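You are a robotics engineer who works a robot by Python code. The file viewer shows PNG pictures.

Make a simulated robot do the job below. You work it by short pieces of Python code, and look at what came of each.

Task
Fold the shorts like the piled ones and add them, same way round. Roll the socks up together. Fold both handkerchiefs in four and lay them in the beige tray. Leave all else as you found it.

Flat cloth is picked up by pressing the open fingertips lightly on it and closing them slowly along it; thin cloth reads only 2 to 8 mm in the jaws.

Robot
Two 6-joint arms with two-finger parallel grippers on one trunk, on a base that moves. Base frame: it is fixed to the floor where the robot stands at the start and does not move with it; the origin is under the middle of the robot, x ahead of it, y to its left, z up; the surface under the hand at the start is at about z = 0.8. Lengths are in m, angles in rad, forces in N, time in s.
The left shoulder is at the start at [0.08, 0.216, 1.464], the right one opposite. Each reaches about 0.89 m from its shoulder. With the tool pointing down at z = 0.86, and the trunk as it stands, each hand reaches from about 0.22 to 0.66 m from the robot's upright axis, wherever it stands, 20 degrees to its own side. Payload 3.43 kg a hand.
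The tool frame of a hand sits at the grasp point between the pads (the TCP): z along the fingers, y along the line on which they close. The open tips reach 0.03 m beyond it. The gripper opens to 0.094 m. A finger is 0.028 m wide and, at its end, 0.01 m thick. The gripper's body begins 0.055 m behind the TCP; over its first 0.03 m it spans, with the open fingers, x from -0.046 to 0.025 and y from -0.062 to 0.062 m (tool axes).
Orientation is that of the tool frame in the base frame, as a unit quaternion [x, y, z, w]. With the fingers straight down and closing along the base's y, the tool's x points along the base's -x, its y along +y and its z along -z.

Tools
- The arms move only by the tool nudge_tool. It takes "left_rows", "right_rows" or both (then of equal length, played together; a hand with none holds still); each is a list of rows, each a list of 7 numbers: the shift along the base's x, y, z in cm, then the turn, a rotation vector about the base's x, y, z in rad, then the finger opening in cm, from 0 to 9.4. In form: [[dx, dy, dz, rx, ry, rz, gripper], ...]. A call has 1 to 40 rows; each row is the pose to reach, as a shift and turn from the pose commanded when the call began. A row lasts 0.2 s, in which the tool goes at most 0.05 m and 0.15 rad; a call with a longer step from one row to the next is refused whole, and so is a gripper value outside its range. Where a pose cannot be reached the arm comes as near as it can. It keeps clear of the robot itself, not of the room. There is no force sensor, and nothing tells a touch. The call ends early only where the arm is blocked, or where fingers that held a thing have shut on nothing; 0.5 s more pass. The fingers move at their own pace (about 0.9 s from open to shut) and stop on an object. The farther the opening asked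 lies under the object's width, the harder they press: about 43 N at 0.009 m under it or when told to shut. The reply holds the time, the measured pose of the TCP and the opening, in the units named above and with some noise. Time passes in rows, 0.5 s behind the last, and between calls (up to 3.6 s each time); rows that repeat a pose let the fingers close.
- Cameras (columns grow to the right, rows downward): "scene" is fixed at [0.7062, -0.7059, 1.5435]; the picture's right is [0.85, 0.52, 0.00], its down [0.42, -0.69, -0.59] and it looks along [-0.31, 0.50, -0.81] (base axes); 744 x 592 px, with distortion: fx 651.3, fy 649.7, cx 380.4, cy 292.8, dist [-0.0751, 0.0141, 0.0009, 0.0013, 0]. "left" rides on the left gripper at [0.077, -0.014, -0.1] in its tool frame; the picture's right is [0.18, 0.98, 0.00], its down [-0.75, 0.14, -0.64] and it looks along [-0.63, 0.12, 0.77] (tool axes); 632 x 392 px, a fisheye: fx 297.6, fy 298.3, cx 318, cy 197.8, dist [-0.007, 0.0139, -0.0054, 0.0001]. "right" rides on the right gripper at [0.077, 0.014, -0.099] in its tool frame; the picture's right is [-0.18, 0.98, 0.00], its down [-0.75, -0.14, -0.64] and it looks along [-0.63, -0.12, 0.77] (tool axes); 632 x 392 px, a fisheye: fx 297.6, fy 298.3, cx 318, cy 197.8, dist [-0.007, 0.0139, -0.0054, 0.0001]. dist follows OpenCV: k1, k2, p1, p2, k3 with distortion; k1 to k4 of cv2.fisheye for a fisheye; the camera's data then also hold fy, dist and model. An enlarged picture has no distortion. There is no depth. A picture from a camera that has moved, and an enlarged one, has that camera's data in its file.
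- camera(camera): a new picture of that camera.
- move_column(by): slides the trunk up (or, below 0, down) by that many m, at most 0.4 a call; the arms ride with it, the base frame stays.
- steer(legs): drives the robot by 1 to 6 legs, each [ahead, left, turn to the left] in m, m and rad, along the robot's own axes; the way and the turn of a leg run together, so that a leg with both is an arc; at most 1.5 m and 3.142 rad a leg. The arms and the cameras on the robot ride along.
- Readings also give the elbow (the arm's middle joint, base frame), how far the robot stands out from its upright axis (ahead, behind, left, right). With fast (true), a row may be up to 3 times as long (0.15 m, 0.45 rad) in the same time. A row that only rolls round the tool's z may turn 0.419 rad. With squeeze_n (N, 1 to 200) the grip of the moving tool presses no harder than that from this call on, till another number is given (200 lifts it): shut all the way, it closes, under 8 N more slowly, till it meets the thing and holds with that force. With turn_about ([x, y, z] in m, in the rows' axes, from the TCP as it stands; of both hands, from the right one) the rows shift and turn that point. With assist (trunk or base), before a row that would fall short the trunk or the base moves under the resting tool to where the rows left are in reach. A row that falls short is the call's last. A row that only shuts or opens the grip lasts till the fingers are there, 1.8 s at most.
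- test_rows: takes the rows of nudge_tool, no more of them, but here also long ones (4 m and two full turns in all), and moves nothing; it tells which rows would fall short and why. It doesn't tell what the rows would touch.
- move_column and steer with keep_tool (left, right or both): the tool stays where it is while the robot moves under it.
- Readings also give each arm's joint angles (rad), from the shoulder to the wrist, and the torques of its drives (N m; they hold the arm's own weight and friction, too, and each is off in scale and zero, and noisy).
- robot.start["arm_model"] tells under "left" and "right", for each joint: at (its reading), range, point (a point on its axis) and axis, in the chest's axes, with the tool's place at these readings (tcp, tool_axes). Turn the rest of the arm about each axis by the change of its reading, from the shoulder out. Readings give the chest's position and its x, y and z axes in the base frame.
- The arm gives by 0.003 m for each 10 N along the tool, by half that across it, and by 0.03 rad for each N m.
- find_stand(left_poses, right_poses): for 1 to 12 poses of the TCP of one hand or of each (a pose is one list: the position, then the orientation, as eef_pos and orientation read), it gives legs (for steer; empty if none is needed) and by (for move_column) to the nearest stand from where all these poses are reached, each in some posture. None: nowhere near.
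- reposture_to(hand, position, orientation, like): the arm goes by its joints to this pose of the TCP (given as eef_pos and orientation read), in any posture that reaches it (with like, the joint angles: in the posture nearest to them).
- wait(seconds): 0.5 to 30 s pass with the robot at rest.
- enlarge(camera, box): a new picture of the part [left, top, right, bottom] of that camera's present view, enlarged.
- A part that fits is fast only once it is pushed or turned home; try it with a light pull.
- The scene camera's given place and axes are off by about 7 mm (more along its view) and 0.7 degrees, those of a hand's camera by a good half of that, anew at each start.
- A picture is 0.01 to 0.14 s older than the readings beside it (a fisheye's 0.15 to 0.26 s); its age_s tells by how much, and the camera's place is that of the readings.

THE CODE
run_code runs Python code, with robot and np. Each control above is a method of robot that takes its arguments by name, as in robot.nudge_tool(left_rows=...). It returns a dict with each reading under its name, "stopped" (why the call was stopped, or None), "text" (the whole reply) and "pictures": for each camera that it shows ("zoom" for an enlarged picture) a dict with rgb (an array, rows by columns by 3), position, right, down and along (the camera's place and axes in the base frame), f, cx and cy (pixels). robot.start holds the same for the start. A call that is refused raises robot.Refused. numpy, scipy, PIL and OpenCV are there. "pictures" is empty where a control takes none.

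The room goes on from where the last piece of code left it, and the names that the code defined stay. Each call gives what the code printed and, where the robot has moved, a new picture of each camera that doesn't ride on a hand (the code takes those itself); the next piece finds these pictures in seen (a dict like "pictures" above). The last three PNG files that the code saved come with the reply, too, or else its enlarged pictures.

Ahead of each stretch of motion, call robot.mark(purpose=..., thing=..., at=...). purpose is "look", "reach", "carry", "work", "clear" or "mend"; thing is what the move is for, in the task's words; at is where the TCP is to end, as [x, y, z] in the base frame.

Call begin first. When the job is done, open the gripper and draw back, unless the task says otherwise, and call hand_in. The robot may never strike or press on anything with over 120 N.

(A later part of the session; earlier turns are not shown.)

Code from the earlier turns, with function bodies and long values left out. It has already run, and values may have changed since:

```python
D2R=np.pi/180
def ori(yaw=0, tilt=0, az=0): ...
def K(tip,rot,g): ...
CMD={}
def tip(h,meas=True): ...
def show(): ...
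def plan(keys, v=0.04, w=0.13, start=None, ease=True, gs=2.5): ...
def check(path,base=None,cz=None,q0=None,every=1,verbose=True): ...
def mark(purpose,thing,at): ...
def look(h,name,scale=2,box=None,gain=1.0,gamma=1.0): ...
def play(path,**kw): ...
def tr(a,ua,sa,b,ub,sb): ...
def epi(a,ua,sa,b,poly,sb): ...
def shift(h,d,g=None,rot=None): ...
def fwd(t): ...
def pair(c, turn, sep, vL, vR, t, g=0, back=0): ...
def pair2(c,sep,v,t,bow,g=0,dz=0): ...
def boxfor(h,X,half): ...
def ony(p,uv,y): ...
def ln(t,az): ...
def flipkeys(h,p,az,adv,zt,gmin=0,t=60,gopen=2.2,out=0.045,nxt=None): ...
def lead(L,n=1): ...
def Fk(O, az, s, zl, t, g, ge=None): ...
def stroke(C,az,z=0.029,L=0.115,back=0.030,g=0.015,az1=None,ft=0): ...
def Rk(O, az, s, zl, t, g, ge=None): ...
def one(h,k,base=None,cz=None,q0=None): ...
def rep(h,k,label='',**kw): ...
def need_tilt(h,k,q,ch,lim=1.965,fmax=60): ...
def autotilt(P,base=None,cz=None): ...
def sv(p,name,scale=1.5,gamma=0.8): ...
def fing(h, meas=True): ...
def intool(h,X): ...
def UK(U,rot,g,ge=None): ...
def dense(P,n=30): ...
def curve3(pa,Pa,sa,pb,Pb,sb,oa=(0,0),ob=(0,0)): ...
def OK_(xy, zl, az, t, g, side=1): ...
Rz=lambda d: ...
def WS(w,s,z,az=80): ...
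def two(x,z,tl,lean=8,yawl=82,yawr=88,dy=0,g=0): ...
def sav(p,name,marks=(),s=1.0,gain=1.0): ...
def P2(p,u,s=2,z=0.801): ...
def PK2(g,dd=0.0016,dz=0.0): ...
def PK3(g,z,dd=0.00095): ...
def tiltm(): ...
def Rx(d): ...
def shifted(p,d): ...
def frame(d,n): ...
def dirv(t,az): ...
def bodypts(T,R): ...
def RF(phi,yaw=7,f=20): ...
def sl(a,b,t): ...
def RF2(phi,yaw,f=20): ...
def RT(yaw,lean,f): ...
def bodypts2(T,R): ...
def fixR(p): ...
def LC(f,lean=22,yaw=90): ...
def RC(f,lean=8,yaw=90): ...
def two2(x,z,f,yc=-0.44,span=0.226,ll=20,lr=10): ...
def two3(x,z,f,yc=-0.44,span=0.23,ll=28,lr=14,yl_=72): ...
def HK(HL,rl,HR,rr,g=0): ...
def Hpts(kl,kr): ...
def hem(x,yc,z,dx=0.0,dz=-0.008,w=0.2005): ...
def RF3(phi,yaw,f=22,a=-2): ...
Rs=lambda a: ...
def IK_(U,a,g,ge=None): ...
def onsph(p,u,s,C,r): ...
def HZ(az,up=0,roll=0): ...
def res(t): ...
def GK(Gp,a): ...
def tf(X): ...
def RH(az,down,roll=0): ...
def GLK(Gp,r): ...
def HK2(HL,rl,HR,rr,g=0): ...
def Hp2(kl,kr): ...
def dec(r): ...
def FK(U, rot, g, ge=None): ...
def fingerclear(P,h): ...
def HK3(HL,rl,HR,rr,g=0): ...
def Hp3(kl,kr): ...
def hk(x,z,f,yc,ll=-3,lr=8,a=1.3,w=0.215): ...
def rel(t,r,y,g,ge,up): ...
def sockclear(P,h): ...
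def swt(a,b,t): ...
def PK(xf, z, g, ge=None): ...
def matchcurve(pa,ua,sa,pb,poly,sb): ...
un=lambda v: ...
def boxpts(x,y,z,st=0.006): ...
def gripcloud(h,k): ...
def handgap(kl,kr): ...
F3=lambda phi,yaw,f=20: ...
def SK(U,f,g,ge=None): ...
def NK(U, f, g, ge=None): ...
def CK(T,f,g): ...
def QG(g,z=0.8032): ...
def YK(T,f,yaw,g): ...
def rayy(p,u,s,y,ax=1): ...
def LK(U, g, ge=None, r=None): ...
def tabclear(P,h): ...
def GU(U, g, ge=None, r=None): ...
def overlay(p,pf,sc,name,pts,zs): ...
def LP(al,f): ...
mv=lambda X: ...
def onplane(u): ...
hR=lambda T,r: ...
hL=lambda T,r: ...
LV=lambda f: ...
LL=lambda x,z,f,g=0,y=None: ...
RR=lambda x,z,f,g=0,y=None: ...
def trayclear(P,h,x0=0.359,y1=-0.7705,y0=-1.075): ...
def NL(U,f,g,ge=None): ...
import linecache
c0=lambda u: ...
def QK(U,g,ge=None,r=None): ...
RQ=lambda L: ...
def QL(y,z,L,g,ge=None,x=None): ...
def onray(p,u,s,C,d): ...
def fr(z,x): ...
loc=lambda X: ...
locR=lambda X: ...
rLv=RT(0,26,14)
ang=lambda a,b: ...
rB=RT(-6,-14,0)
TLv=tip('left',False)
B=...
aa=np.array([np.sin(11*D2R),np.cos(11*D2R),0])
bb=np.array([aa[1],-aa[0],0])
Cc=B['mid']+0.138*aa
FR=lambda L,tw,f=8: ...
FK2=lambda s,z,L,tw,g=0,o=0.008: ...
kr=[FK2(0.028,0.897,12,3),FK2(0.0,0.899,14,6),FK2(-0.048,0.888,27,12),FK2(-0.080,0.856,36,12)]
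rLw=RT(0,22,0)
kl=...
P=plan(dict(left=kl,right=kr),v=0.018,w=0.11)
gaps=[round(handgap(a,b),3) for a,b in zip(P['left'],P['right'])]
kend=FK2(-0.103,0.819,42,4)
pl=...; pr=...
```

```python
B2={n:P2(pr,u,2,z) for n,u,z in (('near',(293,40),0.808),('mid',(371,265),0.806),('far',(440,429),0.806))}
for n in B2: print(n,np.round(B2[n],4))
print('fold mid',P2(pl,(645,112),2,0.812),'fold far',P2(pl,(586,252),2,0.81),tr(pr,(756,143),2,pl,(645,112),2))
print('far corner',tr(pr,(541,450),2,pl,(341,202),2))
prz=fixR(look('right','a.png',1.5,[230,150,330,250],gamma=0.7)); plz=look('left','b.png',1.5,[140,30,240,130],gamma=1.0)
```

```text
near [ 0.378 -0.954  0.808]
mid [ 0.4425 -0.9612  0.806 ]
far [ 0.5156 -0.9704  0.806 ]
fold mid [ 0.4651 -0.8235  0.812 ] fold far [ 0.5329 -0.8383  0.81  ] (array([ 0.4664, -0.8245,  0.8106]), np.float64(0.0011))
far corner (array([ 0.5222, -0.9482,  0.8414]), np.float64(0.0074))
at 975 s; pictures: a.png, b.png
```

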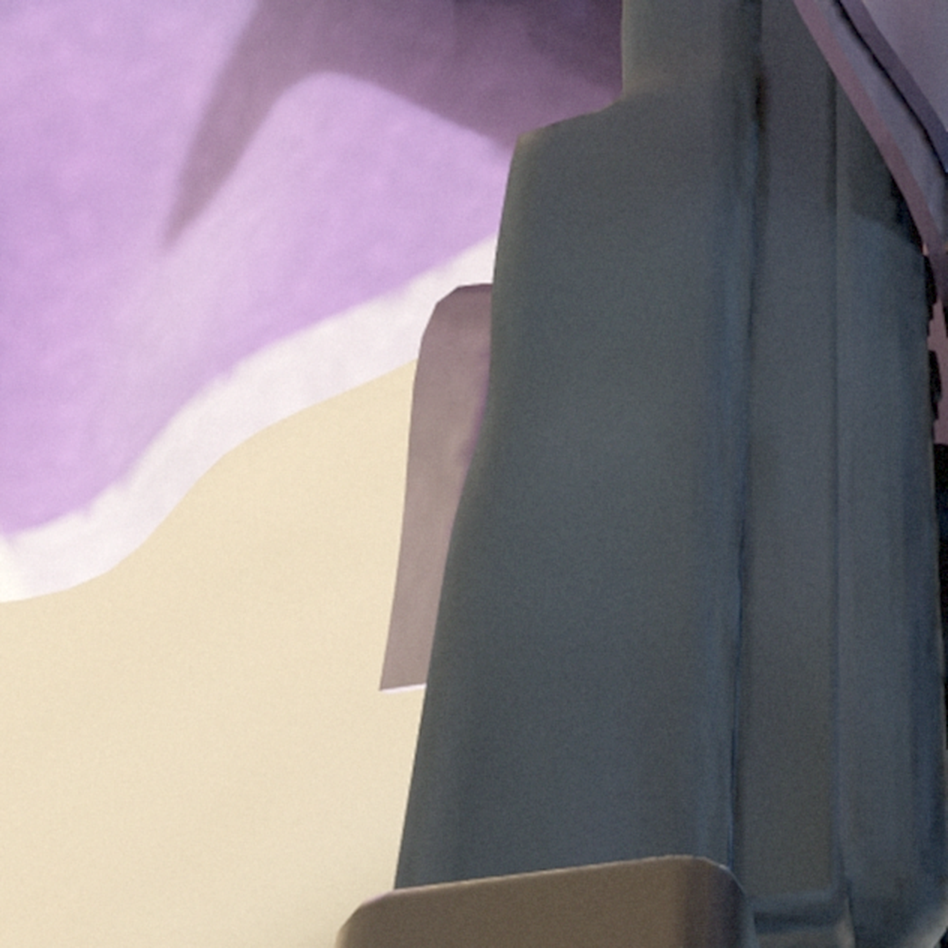

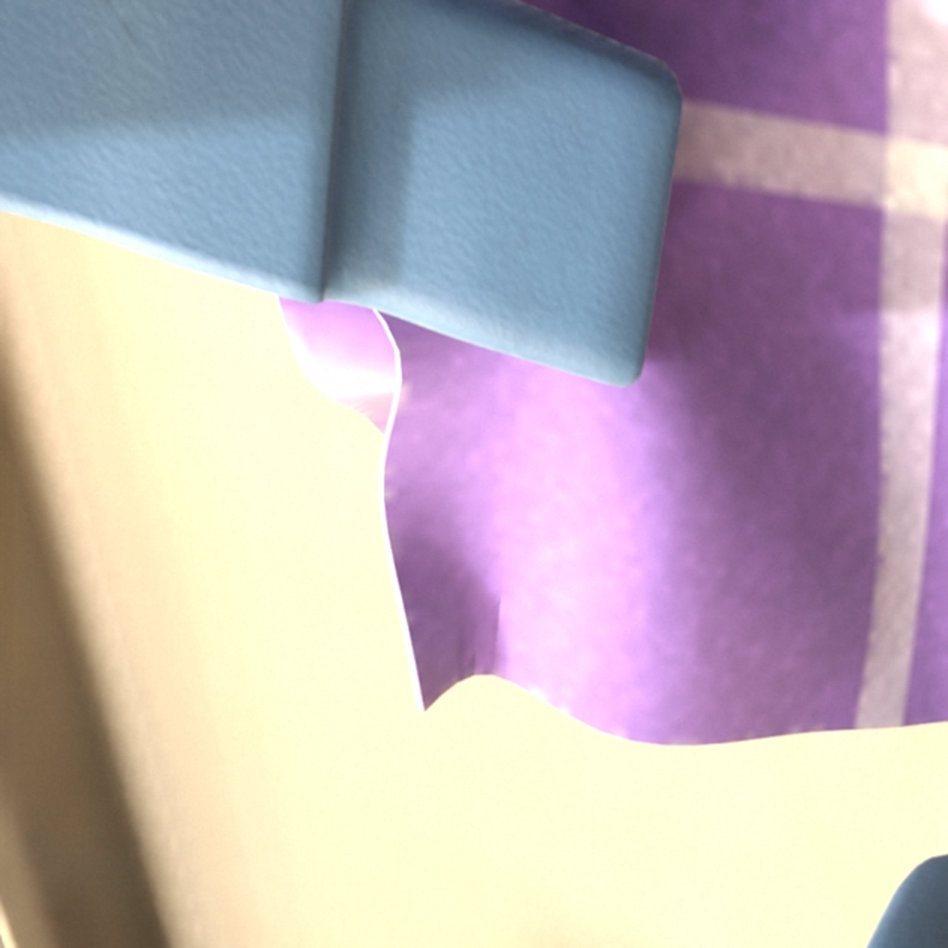

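```python
kr=[FK2(-0.095,0.836,40,9,o=0.009),FK2(-0.1025,0.8195,43,4,o=0.0095)]
P=plan(dict(right=kr),v=0.009,w=0.08); print(len(P['right']),trayclear(P,'right',x0=0.354,y1=-0.774))
mark('work','purple handkerchief',kr[-1][0])
print(play(P)); show()
pl=look('left','b.png',2,gain=0.95); pr=fixR(look('right','c.png',2)); plz=look('left','a.png',1.5,[150,0,350,160],gamma=1.1)
```

```text
6 [39.0, 32.2, 25.1, 17.7, 10.0, 5.7]
True
left tip [ 0.4929 -0.785   0.9047] err mm [ 0.9 -0.  -0.3] rot 0.005 open 0.0688 q [0.037, 0.157, 0.0, 1.737, 0.401, -1.88, 0.106] tau [-0.93, 11.56, 1.04, 8.29, 0.47, 0.05, 0.09]
right tip [ 0.4565 -0.9273  0.8191] err mm [-0.1  0.6 -0.4] rot 0.005 open 0.0061 q [-0.208, -0.091, 0.0, 1.6, 0.684, -1.131, 0.187] tau [0.35, 6.08, 0.04, 4.68, 0.79, 0.56, -0.18]
t 976.3 base [0.0033, -0.9192, -0.014] chest [0.0043, -0.9202, 1.4099]
at 978 s; pictures: scene, b.png, c.png, a.png
```

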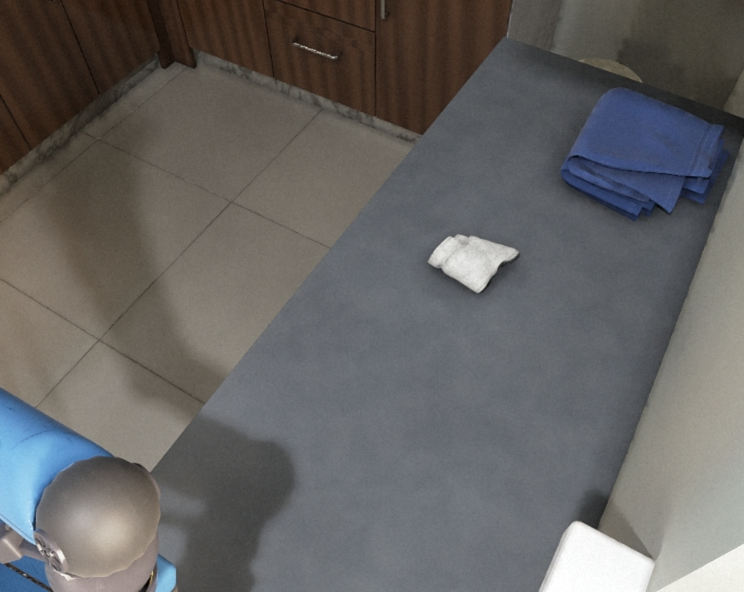

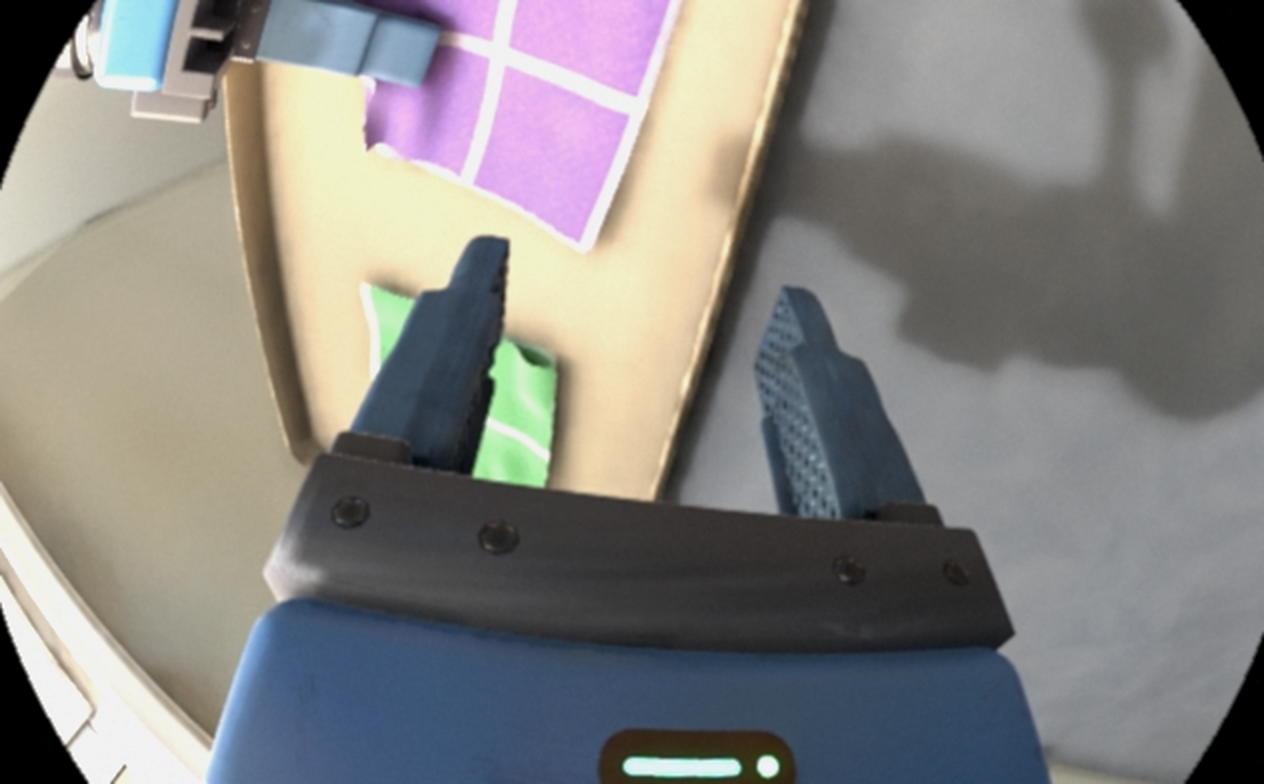

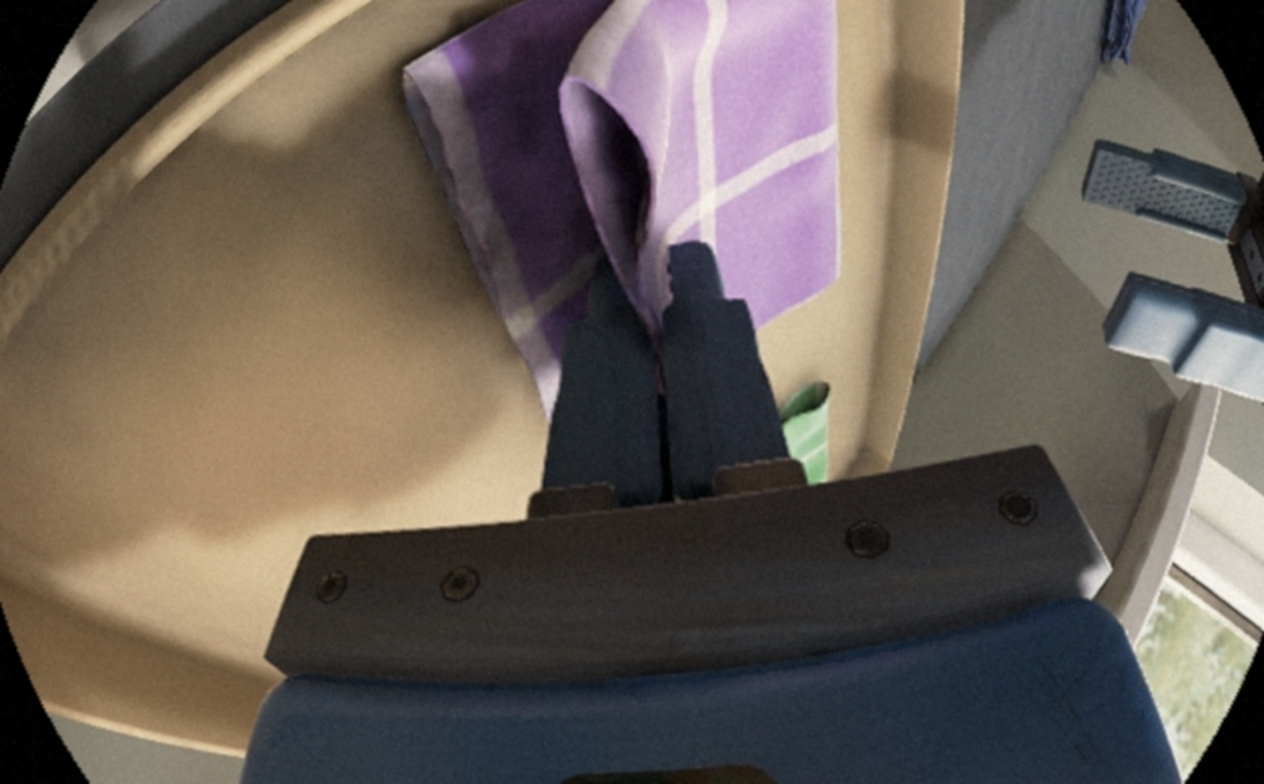

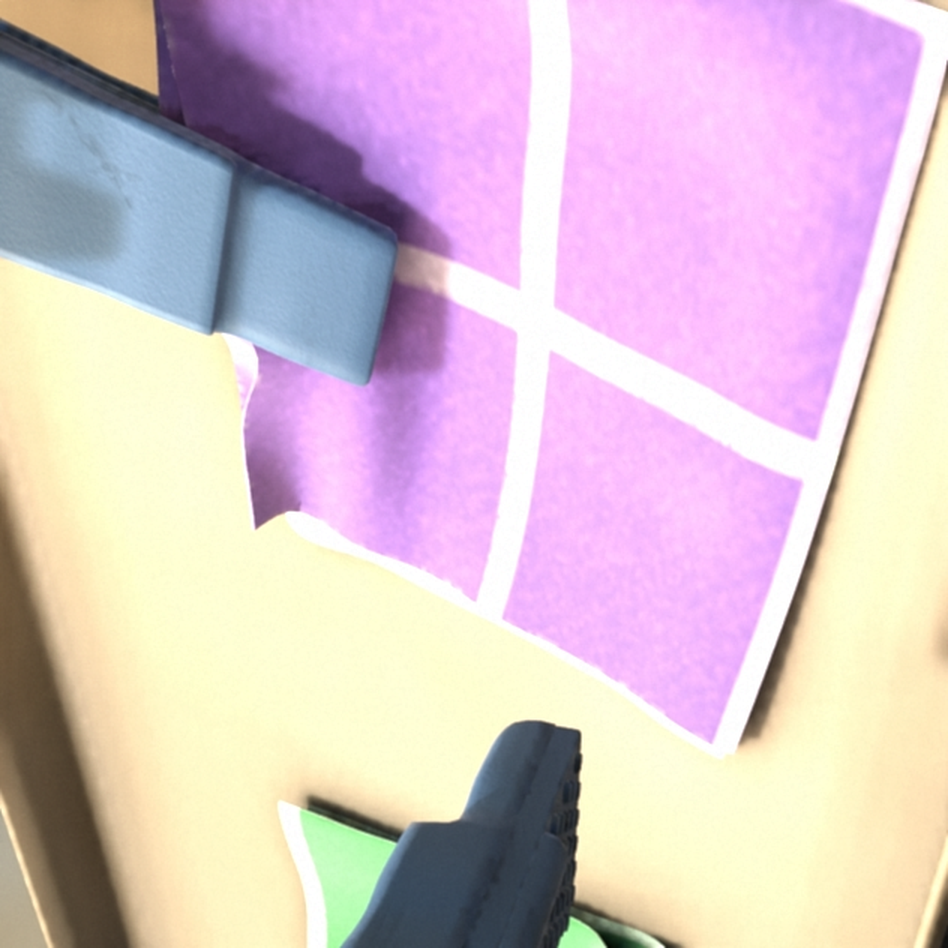

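```python
Xc,e=tr(pr,(706,200),2,plz,(537,328),1.5); print('upper cross',Xc,e,'lower cross was',B['cross'],'along',(Xc-B['cross'])@aa,'across',(Xc-B['cross'])@bb)
print('lower end now',P2(pr,(404,68),2,0.809),P2(pr,(512,335),2,0.806),'fold',tr(pr,(836,137),2,pl,(643,108),2))
rq=CMD['right'][1]; T=tip('right',False); dz=rq.apply([0,0,1]); dy=rq.apply([0,1,0])
rE=Rz(25)*RT(0,-22,18)
kr=[K(T+0.006*dy-0.001*dz,rq,1.9),K(T+0.0065*dy-0.018*dz,rq,2.0),K(T+0.007*dy-0.042*dz,rq,2.1),K((0.435,-0.985,0.885),sl(rq,rE,0.35),2.8),K((0.42,-1.00,0.94),rE,4.0)]
P=plan(dict(right=kr),v=[0.01,0.01,0.014,0.03,0.035],w=0.12,gs=0.7); print(len(P['right']),trayclear(P,'right',x0=0.354,y1=-0.774)); q=check(P,every=4)
```

```text
upper cross [ 0.4551 -0.8931  0.8076] 0.0008 lower cross was [ 0.4541 -0.8895  0.806 ] along -0.0033497839057355563 across 0.0016270193852587116
lower end now [ 0.3776 -0.9536  0.809 ] [ 0.4458 -0.9608  0.806 ] fold (array([ 0.4662, -0.8265,  0.8105]), np.float64(0.0023))
12 [5.9, 5.1, 5.3, 10.2, 18.9, 28.4, 41.0, 58.8, 63.1, 74.6, 86.7, 95.0]
 0 | r [-0.20 -0.09  1.60  0.69 -1.13  0.19] e0.000 wall0.338 sill0.31 tab0.044 | gap 0.131
 4 | r [-0.18 -0.11  1.68  0.68 -1.20  0.21] e0.000 wall0.343 sill0.31 tab0.062 | gap 0.125
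 8 | r [-0.06 -0.13  1.94  0.59 -1.56  0.02] e0.000 wall0.354 sill0.30 tab0.135 | gap 0.160
11 | r [-0.11 -0.08  2.09  0.47 -1.79 -0.13] e0.000 wall0.360 sill0.30 tab0.192 | gap 0.174
at 978 s; pictures: none, as the robot has not moved
```

```python
mark('clear','purple handkerchief',kr[-1][0])
print(play(P)); show()
pl=look('left','b.png',2,gain=0.95); pr=fixR(look('right','c.png',2)); plz=look('left','a.png',1.5,[150,0,350,160],gamma=1.1)
```

```text
True
left tip [ 0.4928 -0.7851  0.9046] err mm [ 0.8 -0.1 -0.4] rot 0.005 open 0.0688 q [0.037, 0.155, 0.0, 1.737, 0.401, -1.88, 0.106] tau [-0.79, 11.58, 1.17, 8.49, 0.47, 0.01, 0.17]
right tip [ 0.4201 -0.9992  0.9393] err mm [ 0.1  0.8 -0.7] rot 0.005 open 0.0406 q [-0.119, -0.082, 0.0, 2.091, 0.463, -1.785, -0.124] tau [-0.03, 5.38, -0.36, 4.49, 0.59, 0.55, -0.1]
t 980.7 base [0.0033, -0.9192, -0.014] chest [0.0042, -0.9202, 1.4099]
at 981 s; pictures: scene, b.png, c.png, a.png
```

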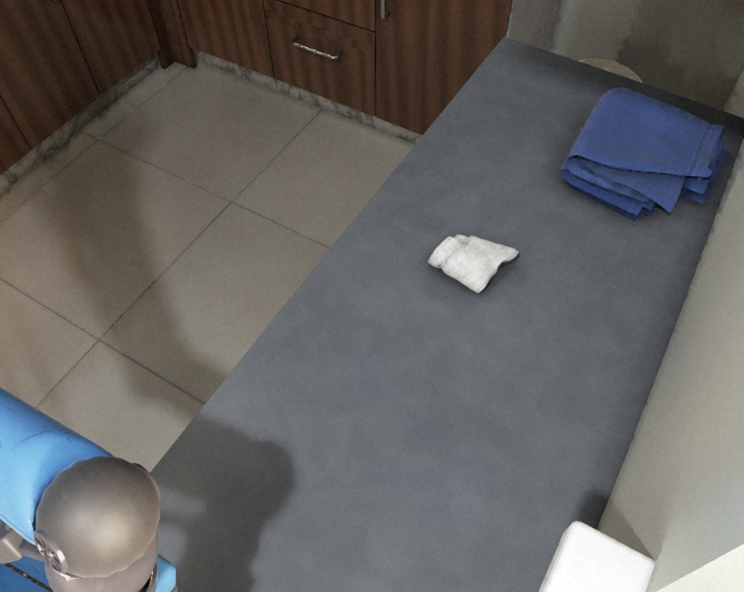

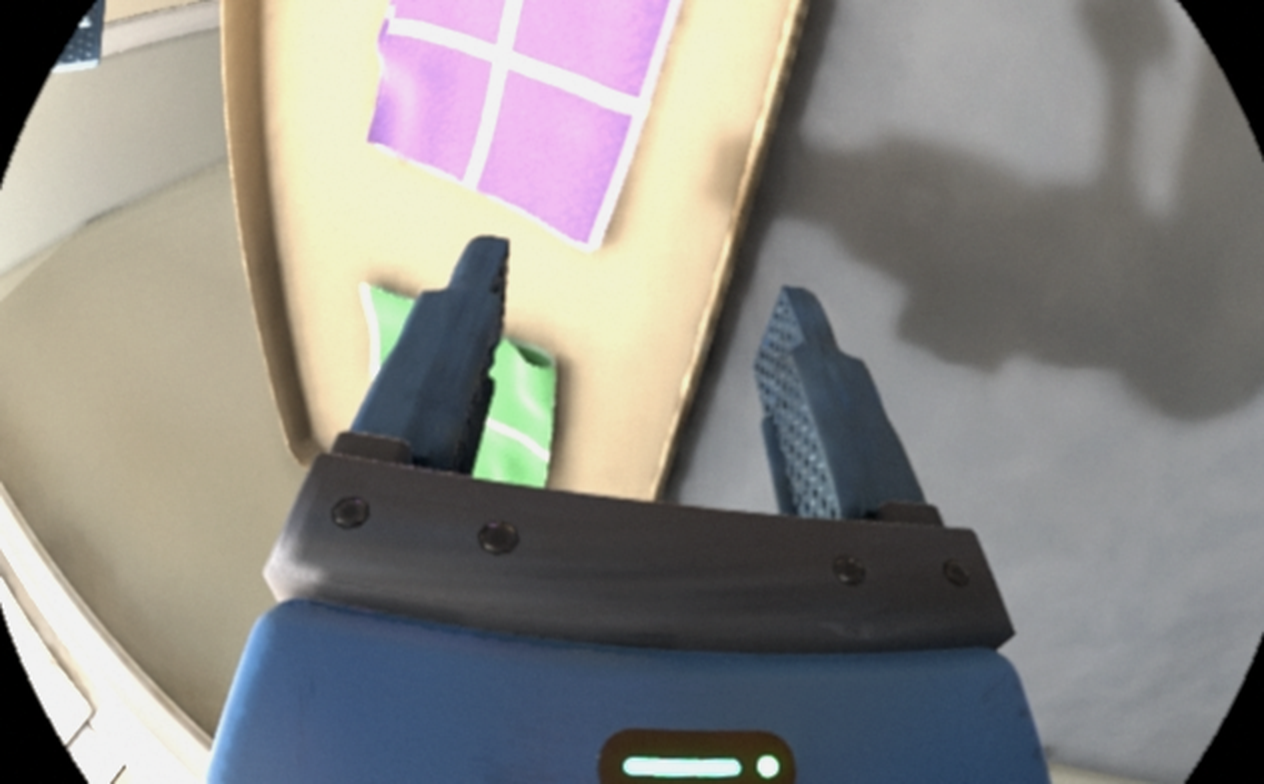

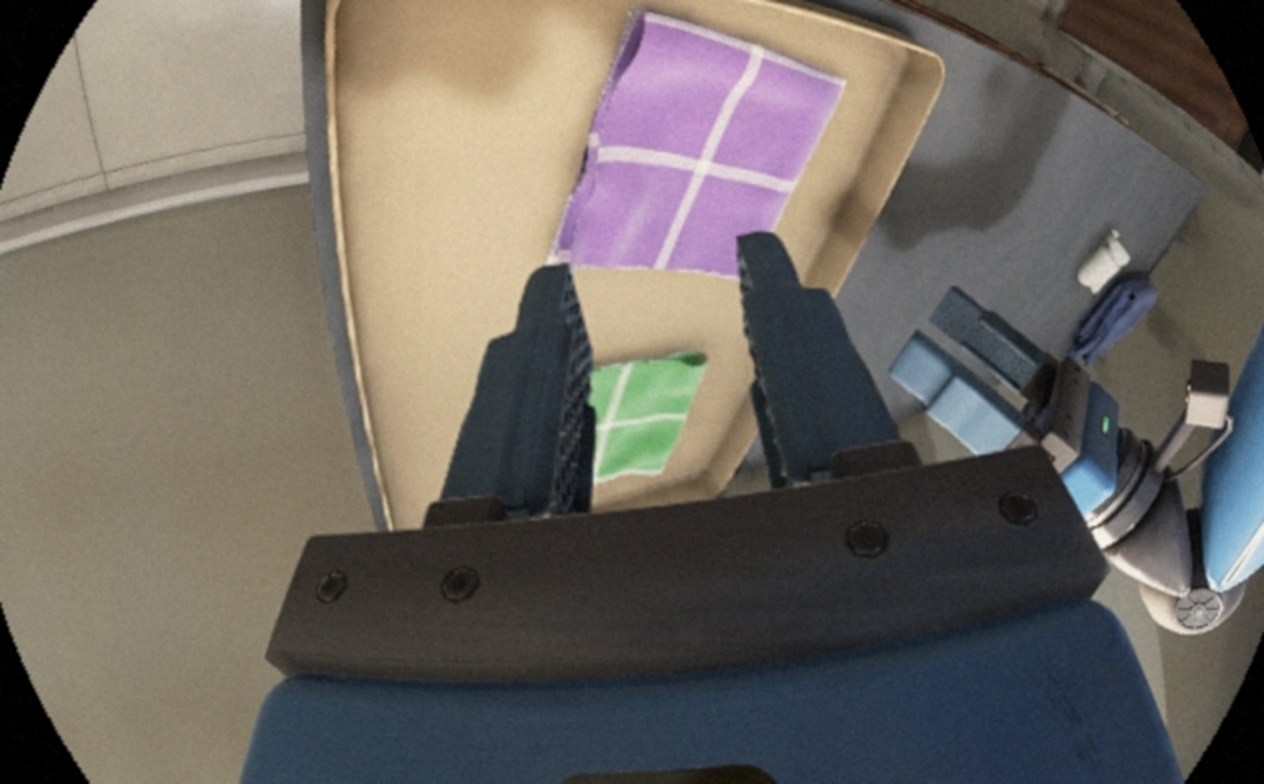

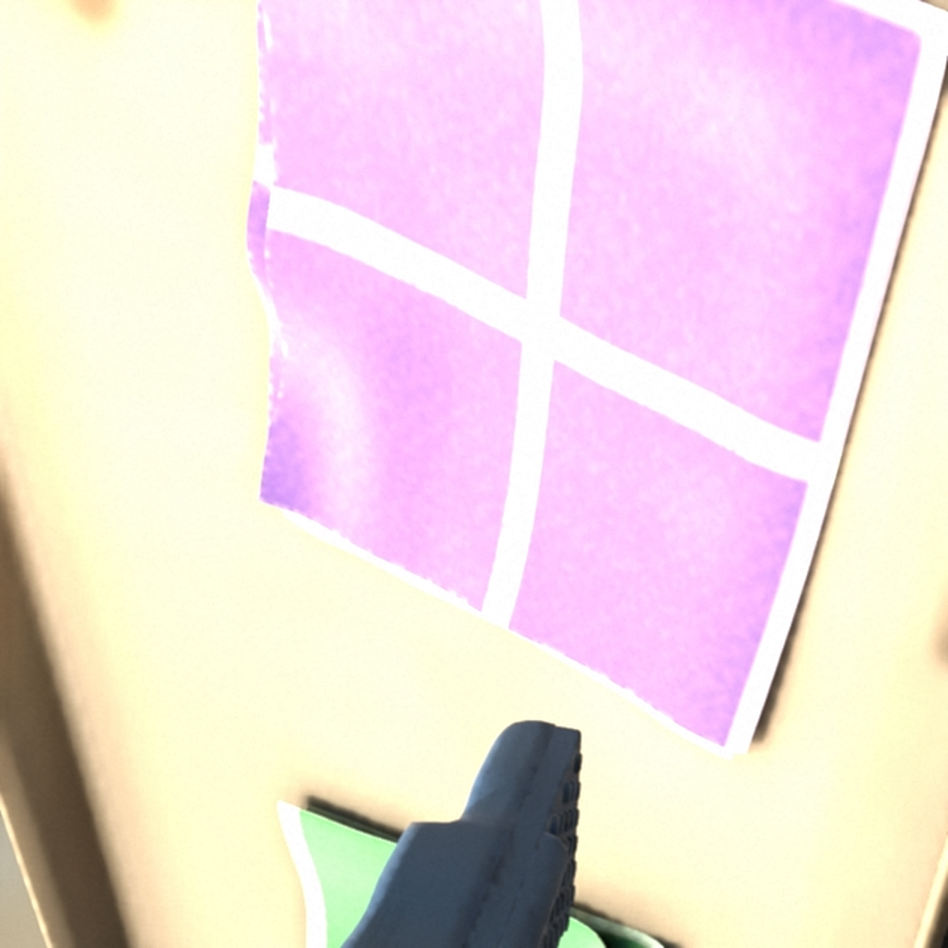

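```python
prz=fixR(look('right','a.png',1.5,[255,0,435,150],gamma=0.9))
C={n:P2(pr,u,2,z) for n,u,z in (('near right',(640,11),0.813),('near fold',(845,81),0.812),('far right',(551,262),0.808))}
C['far fold']=P2(pl,(598,250),2,0.81); C['far right L']=P2(pl,(368,141),2,0.812)
for n in C: print(n,np.round(C[n],3))
print('sides',np.linalg.norm(C['near right']-C['near fold']),np.linalg.norm(C['near fold']-C['far fold']),np.linalg.norm(C['far fold']-C['far right']),np.linalg.norm(C['far right']-C['near right']))
S1=look('scene','b.png',1.5,box=[545,70,744,240],gamma=0.8); S2=look('scene','c.png',1.5,box=[410,205,540,320],gamma=1.0)
```

```text
near right [ 0.376 -0.954  0.813]
near fold [ 0.392 -0.824  0.812]
far right [ 0.509 -0.969  0.808]
far fold [ 0.53  -0.833  0.81 ]
far right L [ 0.508 -0.967  0.812]
sides 0.1313726677700647 0.13770698714862203 0.1376407748606372 0.1338967739103555
at 981 s; pictures: a.png, b.png, c.png
```

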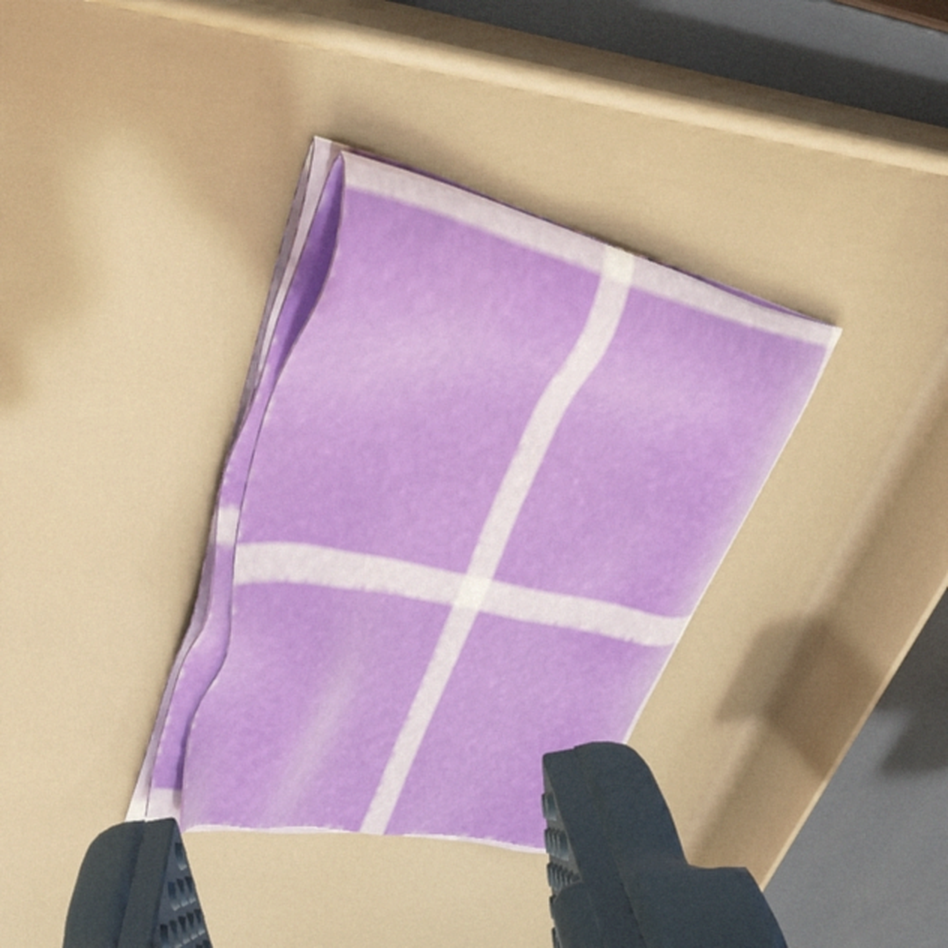

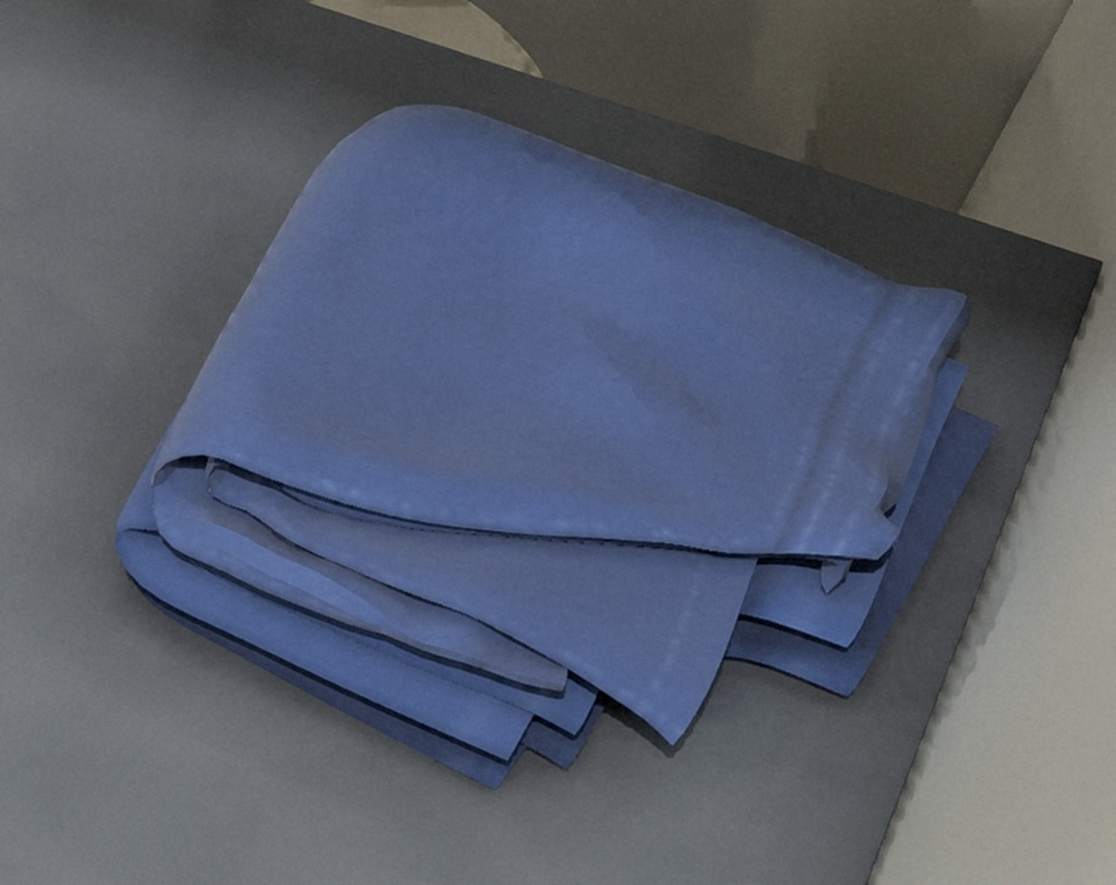

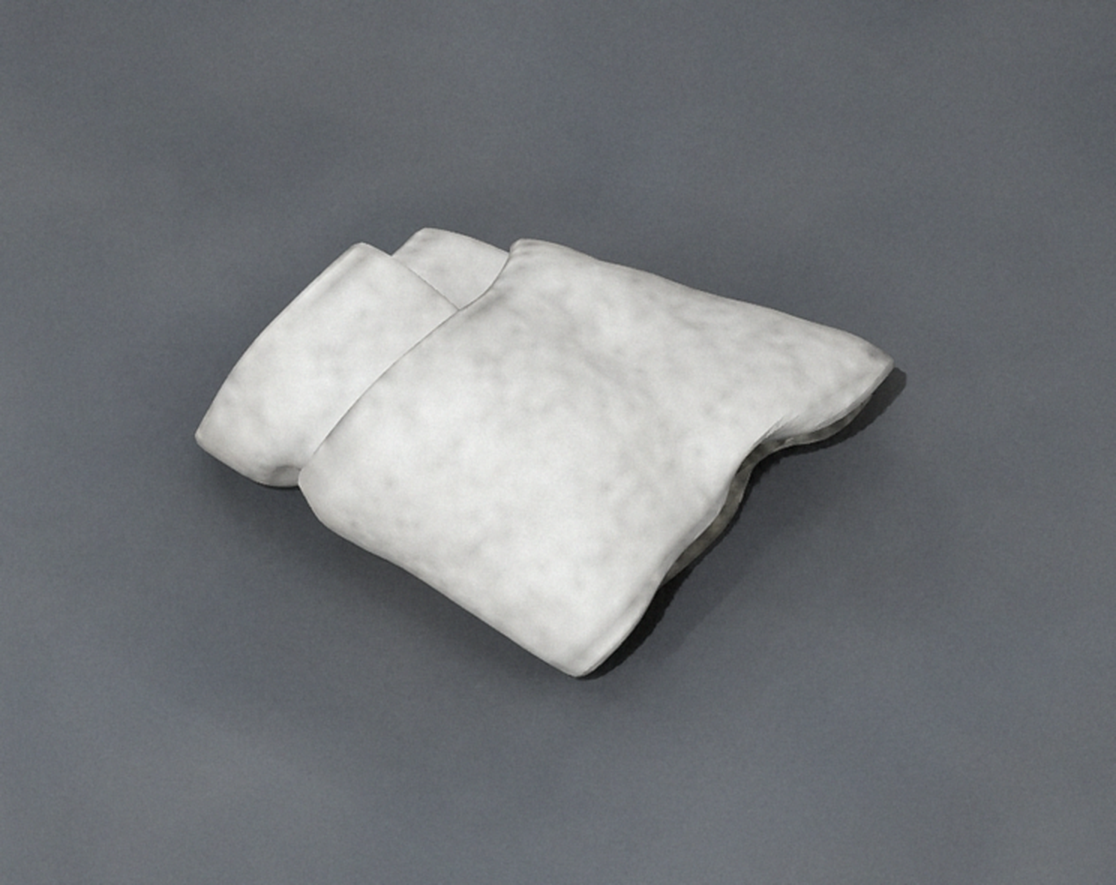

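```python
kl=[K((0.44,-0.76,0.955),RT(0,16,14),7.6),K((0.39,-0.735,0.985),RT(0,12,24),8.0)]
kr=[K((0.40,-1.03,0.965),Rz(20)*RT(0,-18,22),6.0),K((0.375,-1.07,0.985),Rz(14)*RT(0,-14,26),8.0)]
P=plan(dict(left=kl,right=kr),v=0.03,w=0.11,gs=1.0); print(len(P['left'])); q=check(P,every=2)
mark('clear','purple handkerchief',kl[-1][0])
print(play(P)); show()
pl=look('left','b.png',2,gain=0.95); pr=fixR(look('right','c.png',2))
```

```text
6
 0 | l [ 0.03  0.11  1.84  0.38 -1.88  0.12] e0.000 wall0.286 sill0.23 tab0.174 | r [-0.10 -0.10  2.13  0.45 -1.79 -0.11] e0.000 wall0.366 sill0.31 tab0.197 | gap 0.165
 2 | l [ 0.04 -0.07  2.15  0.30 -1.85  0.12] e0.000 wall0.344 sill0.29 tab0.212 | r [-0.07 -0.18  2.27  0.41 -1.77 -0.09] e0.000 wall0.391 sill0.33 tab0.217 | gap 0.183
 4 | l [ 0.07 -0.26  2.40  0.23 -1.76  0.08] e0.000 wall0.404 sill0.35 tab0.239 | r [-0.00 -0.29  2.41  0.35 -1.74 -0.10] e0.000 wall0.414 sill0.36 tab0.236 | gap 0.218
 5 | l [ 0.08 -0.32  2.46  0.22 -1.72  0.06] e0.000 wall0.417 sill0.36 tab0.244 | r [ 0.03 -0.33  2.45  0.34 -1.72 -0.11] e0.000 wall0.421 sill0.37 tab0.240 | gap 0.231
True
left tip [ 0.3908 -0.7349  0.9854] err mm [0.8 0.1 0.4] rot 0.005 open 0.0786 q [0.087, -0.319, 0.0, 2.464, 0.22, -1.726, 0.051] tau [-1.25, 2.51, 1.17, 8.49, 0.18, 0.63, 0.1]
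right tip [ 0.3748 -1.0691  0.9849] err mm [-0.2  0.9 -0.1] rot 0.004 open 0.0796 q [0.012, -0.33, 0.0, 2.454, 0.335, -1.723, -0.099] tau [0.53, 0.73, -0.27, 4.86, 0.46, 0.8, -0.19]
t 982.4 base [0.0032, -0.9192, -0.014] chest [0.0041, -0.9202, 1.4099]
at 982 s; pictures: scene, b.png, c.png
```

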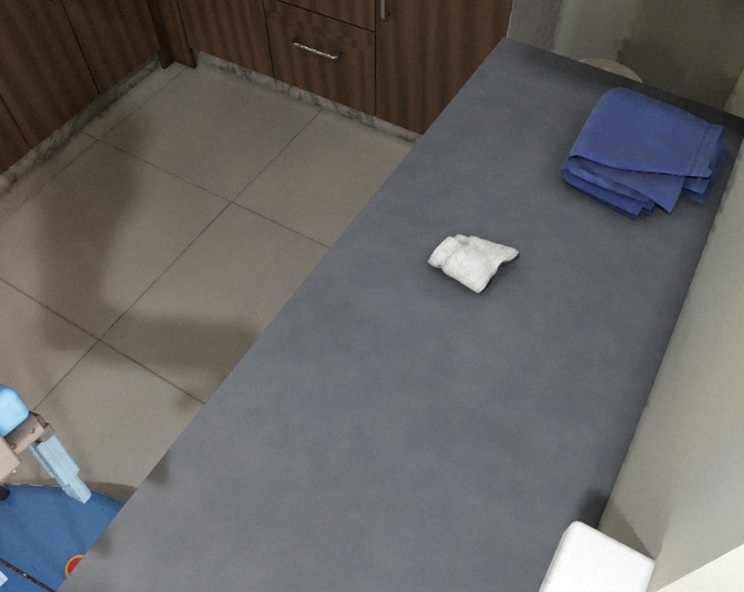

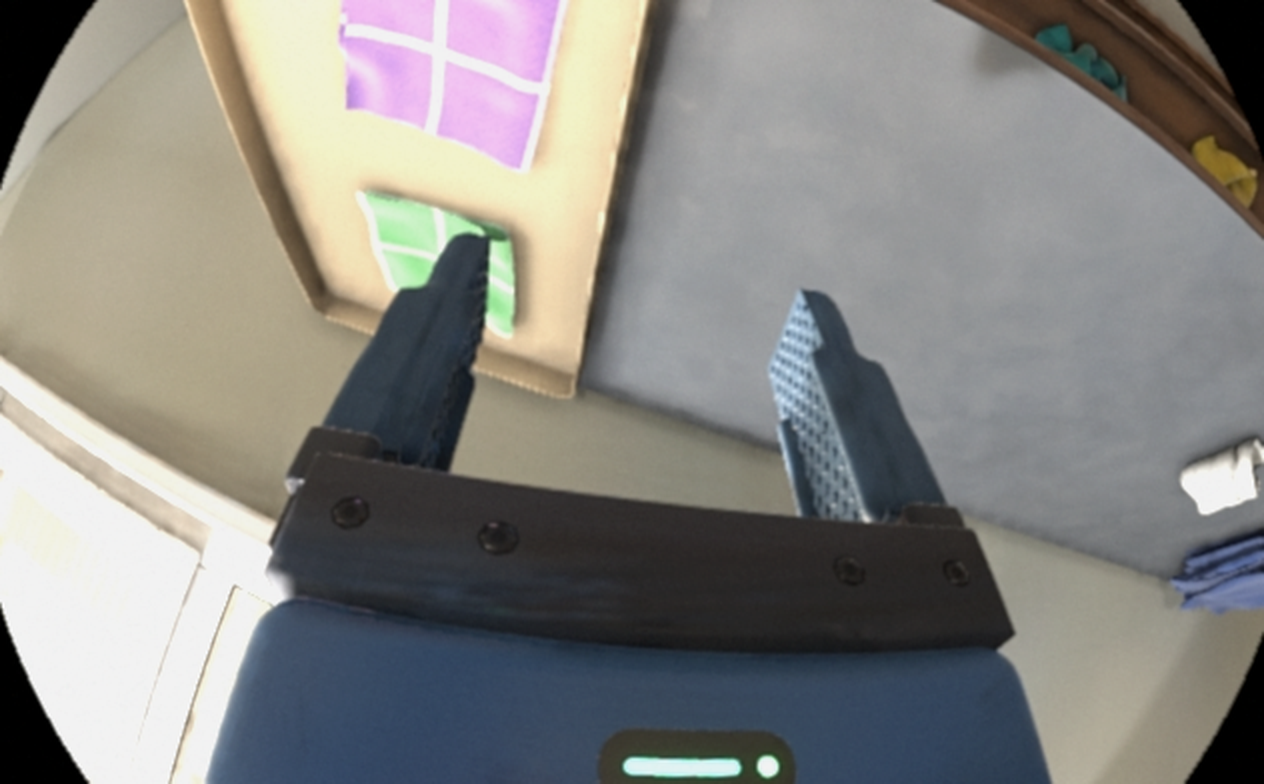

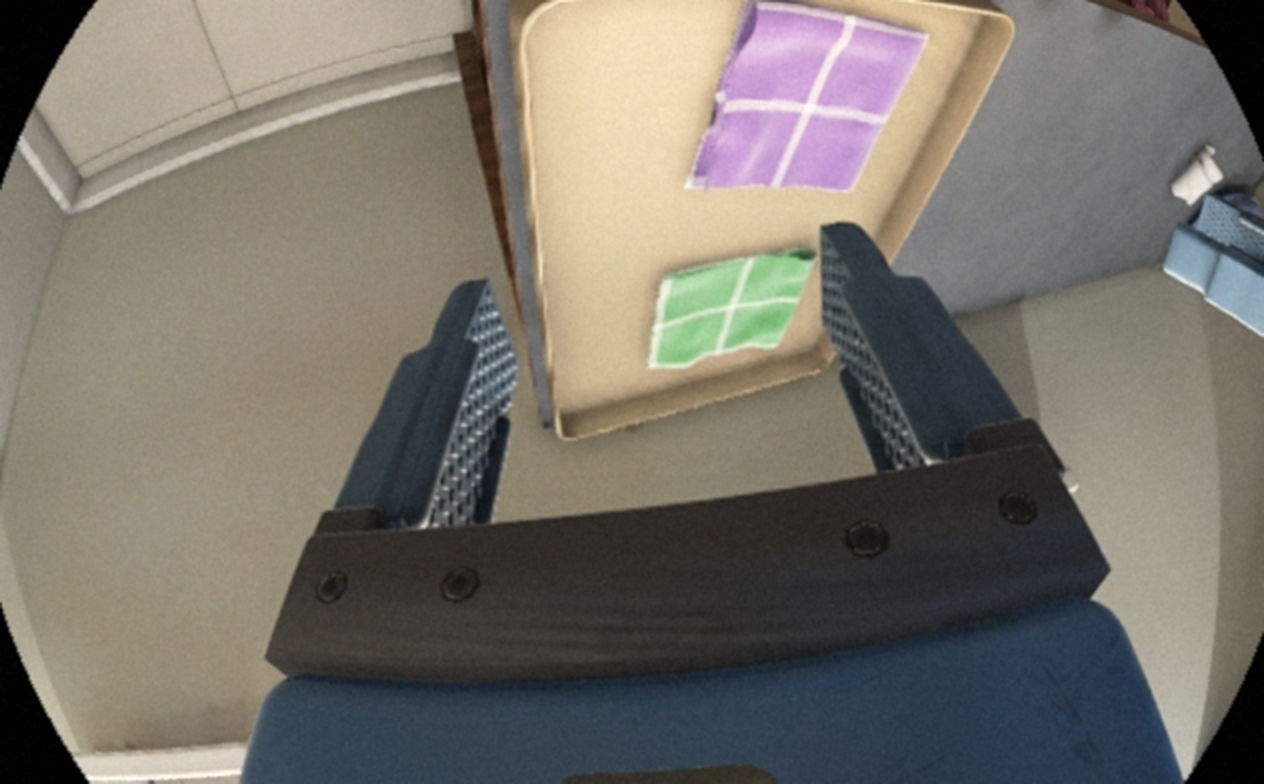

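Request:
hand_in()

```text
Handed in.
```

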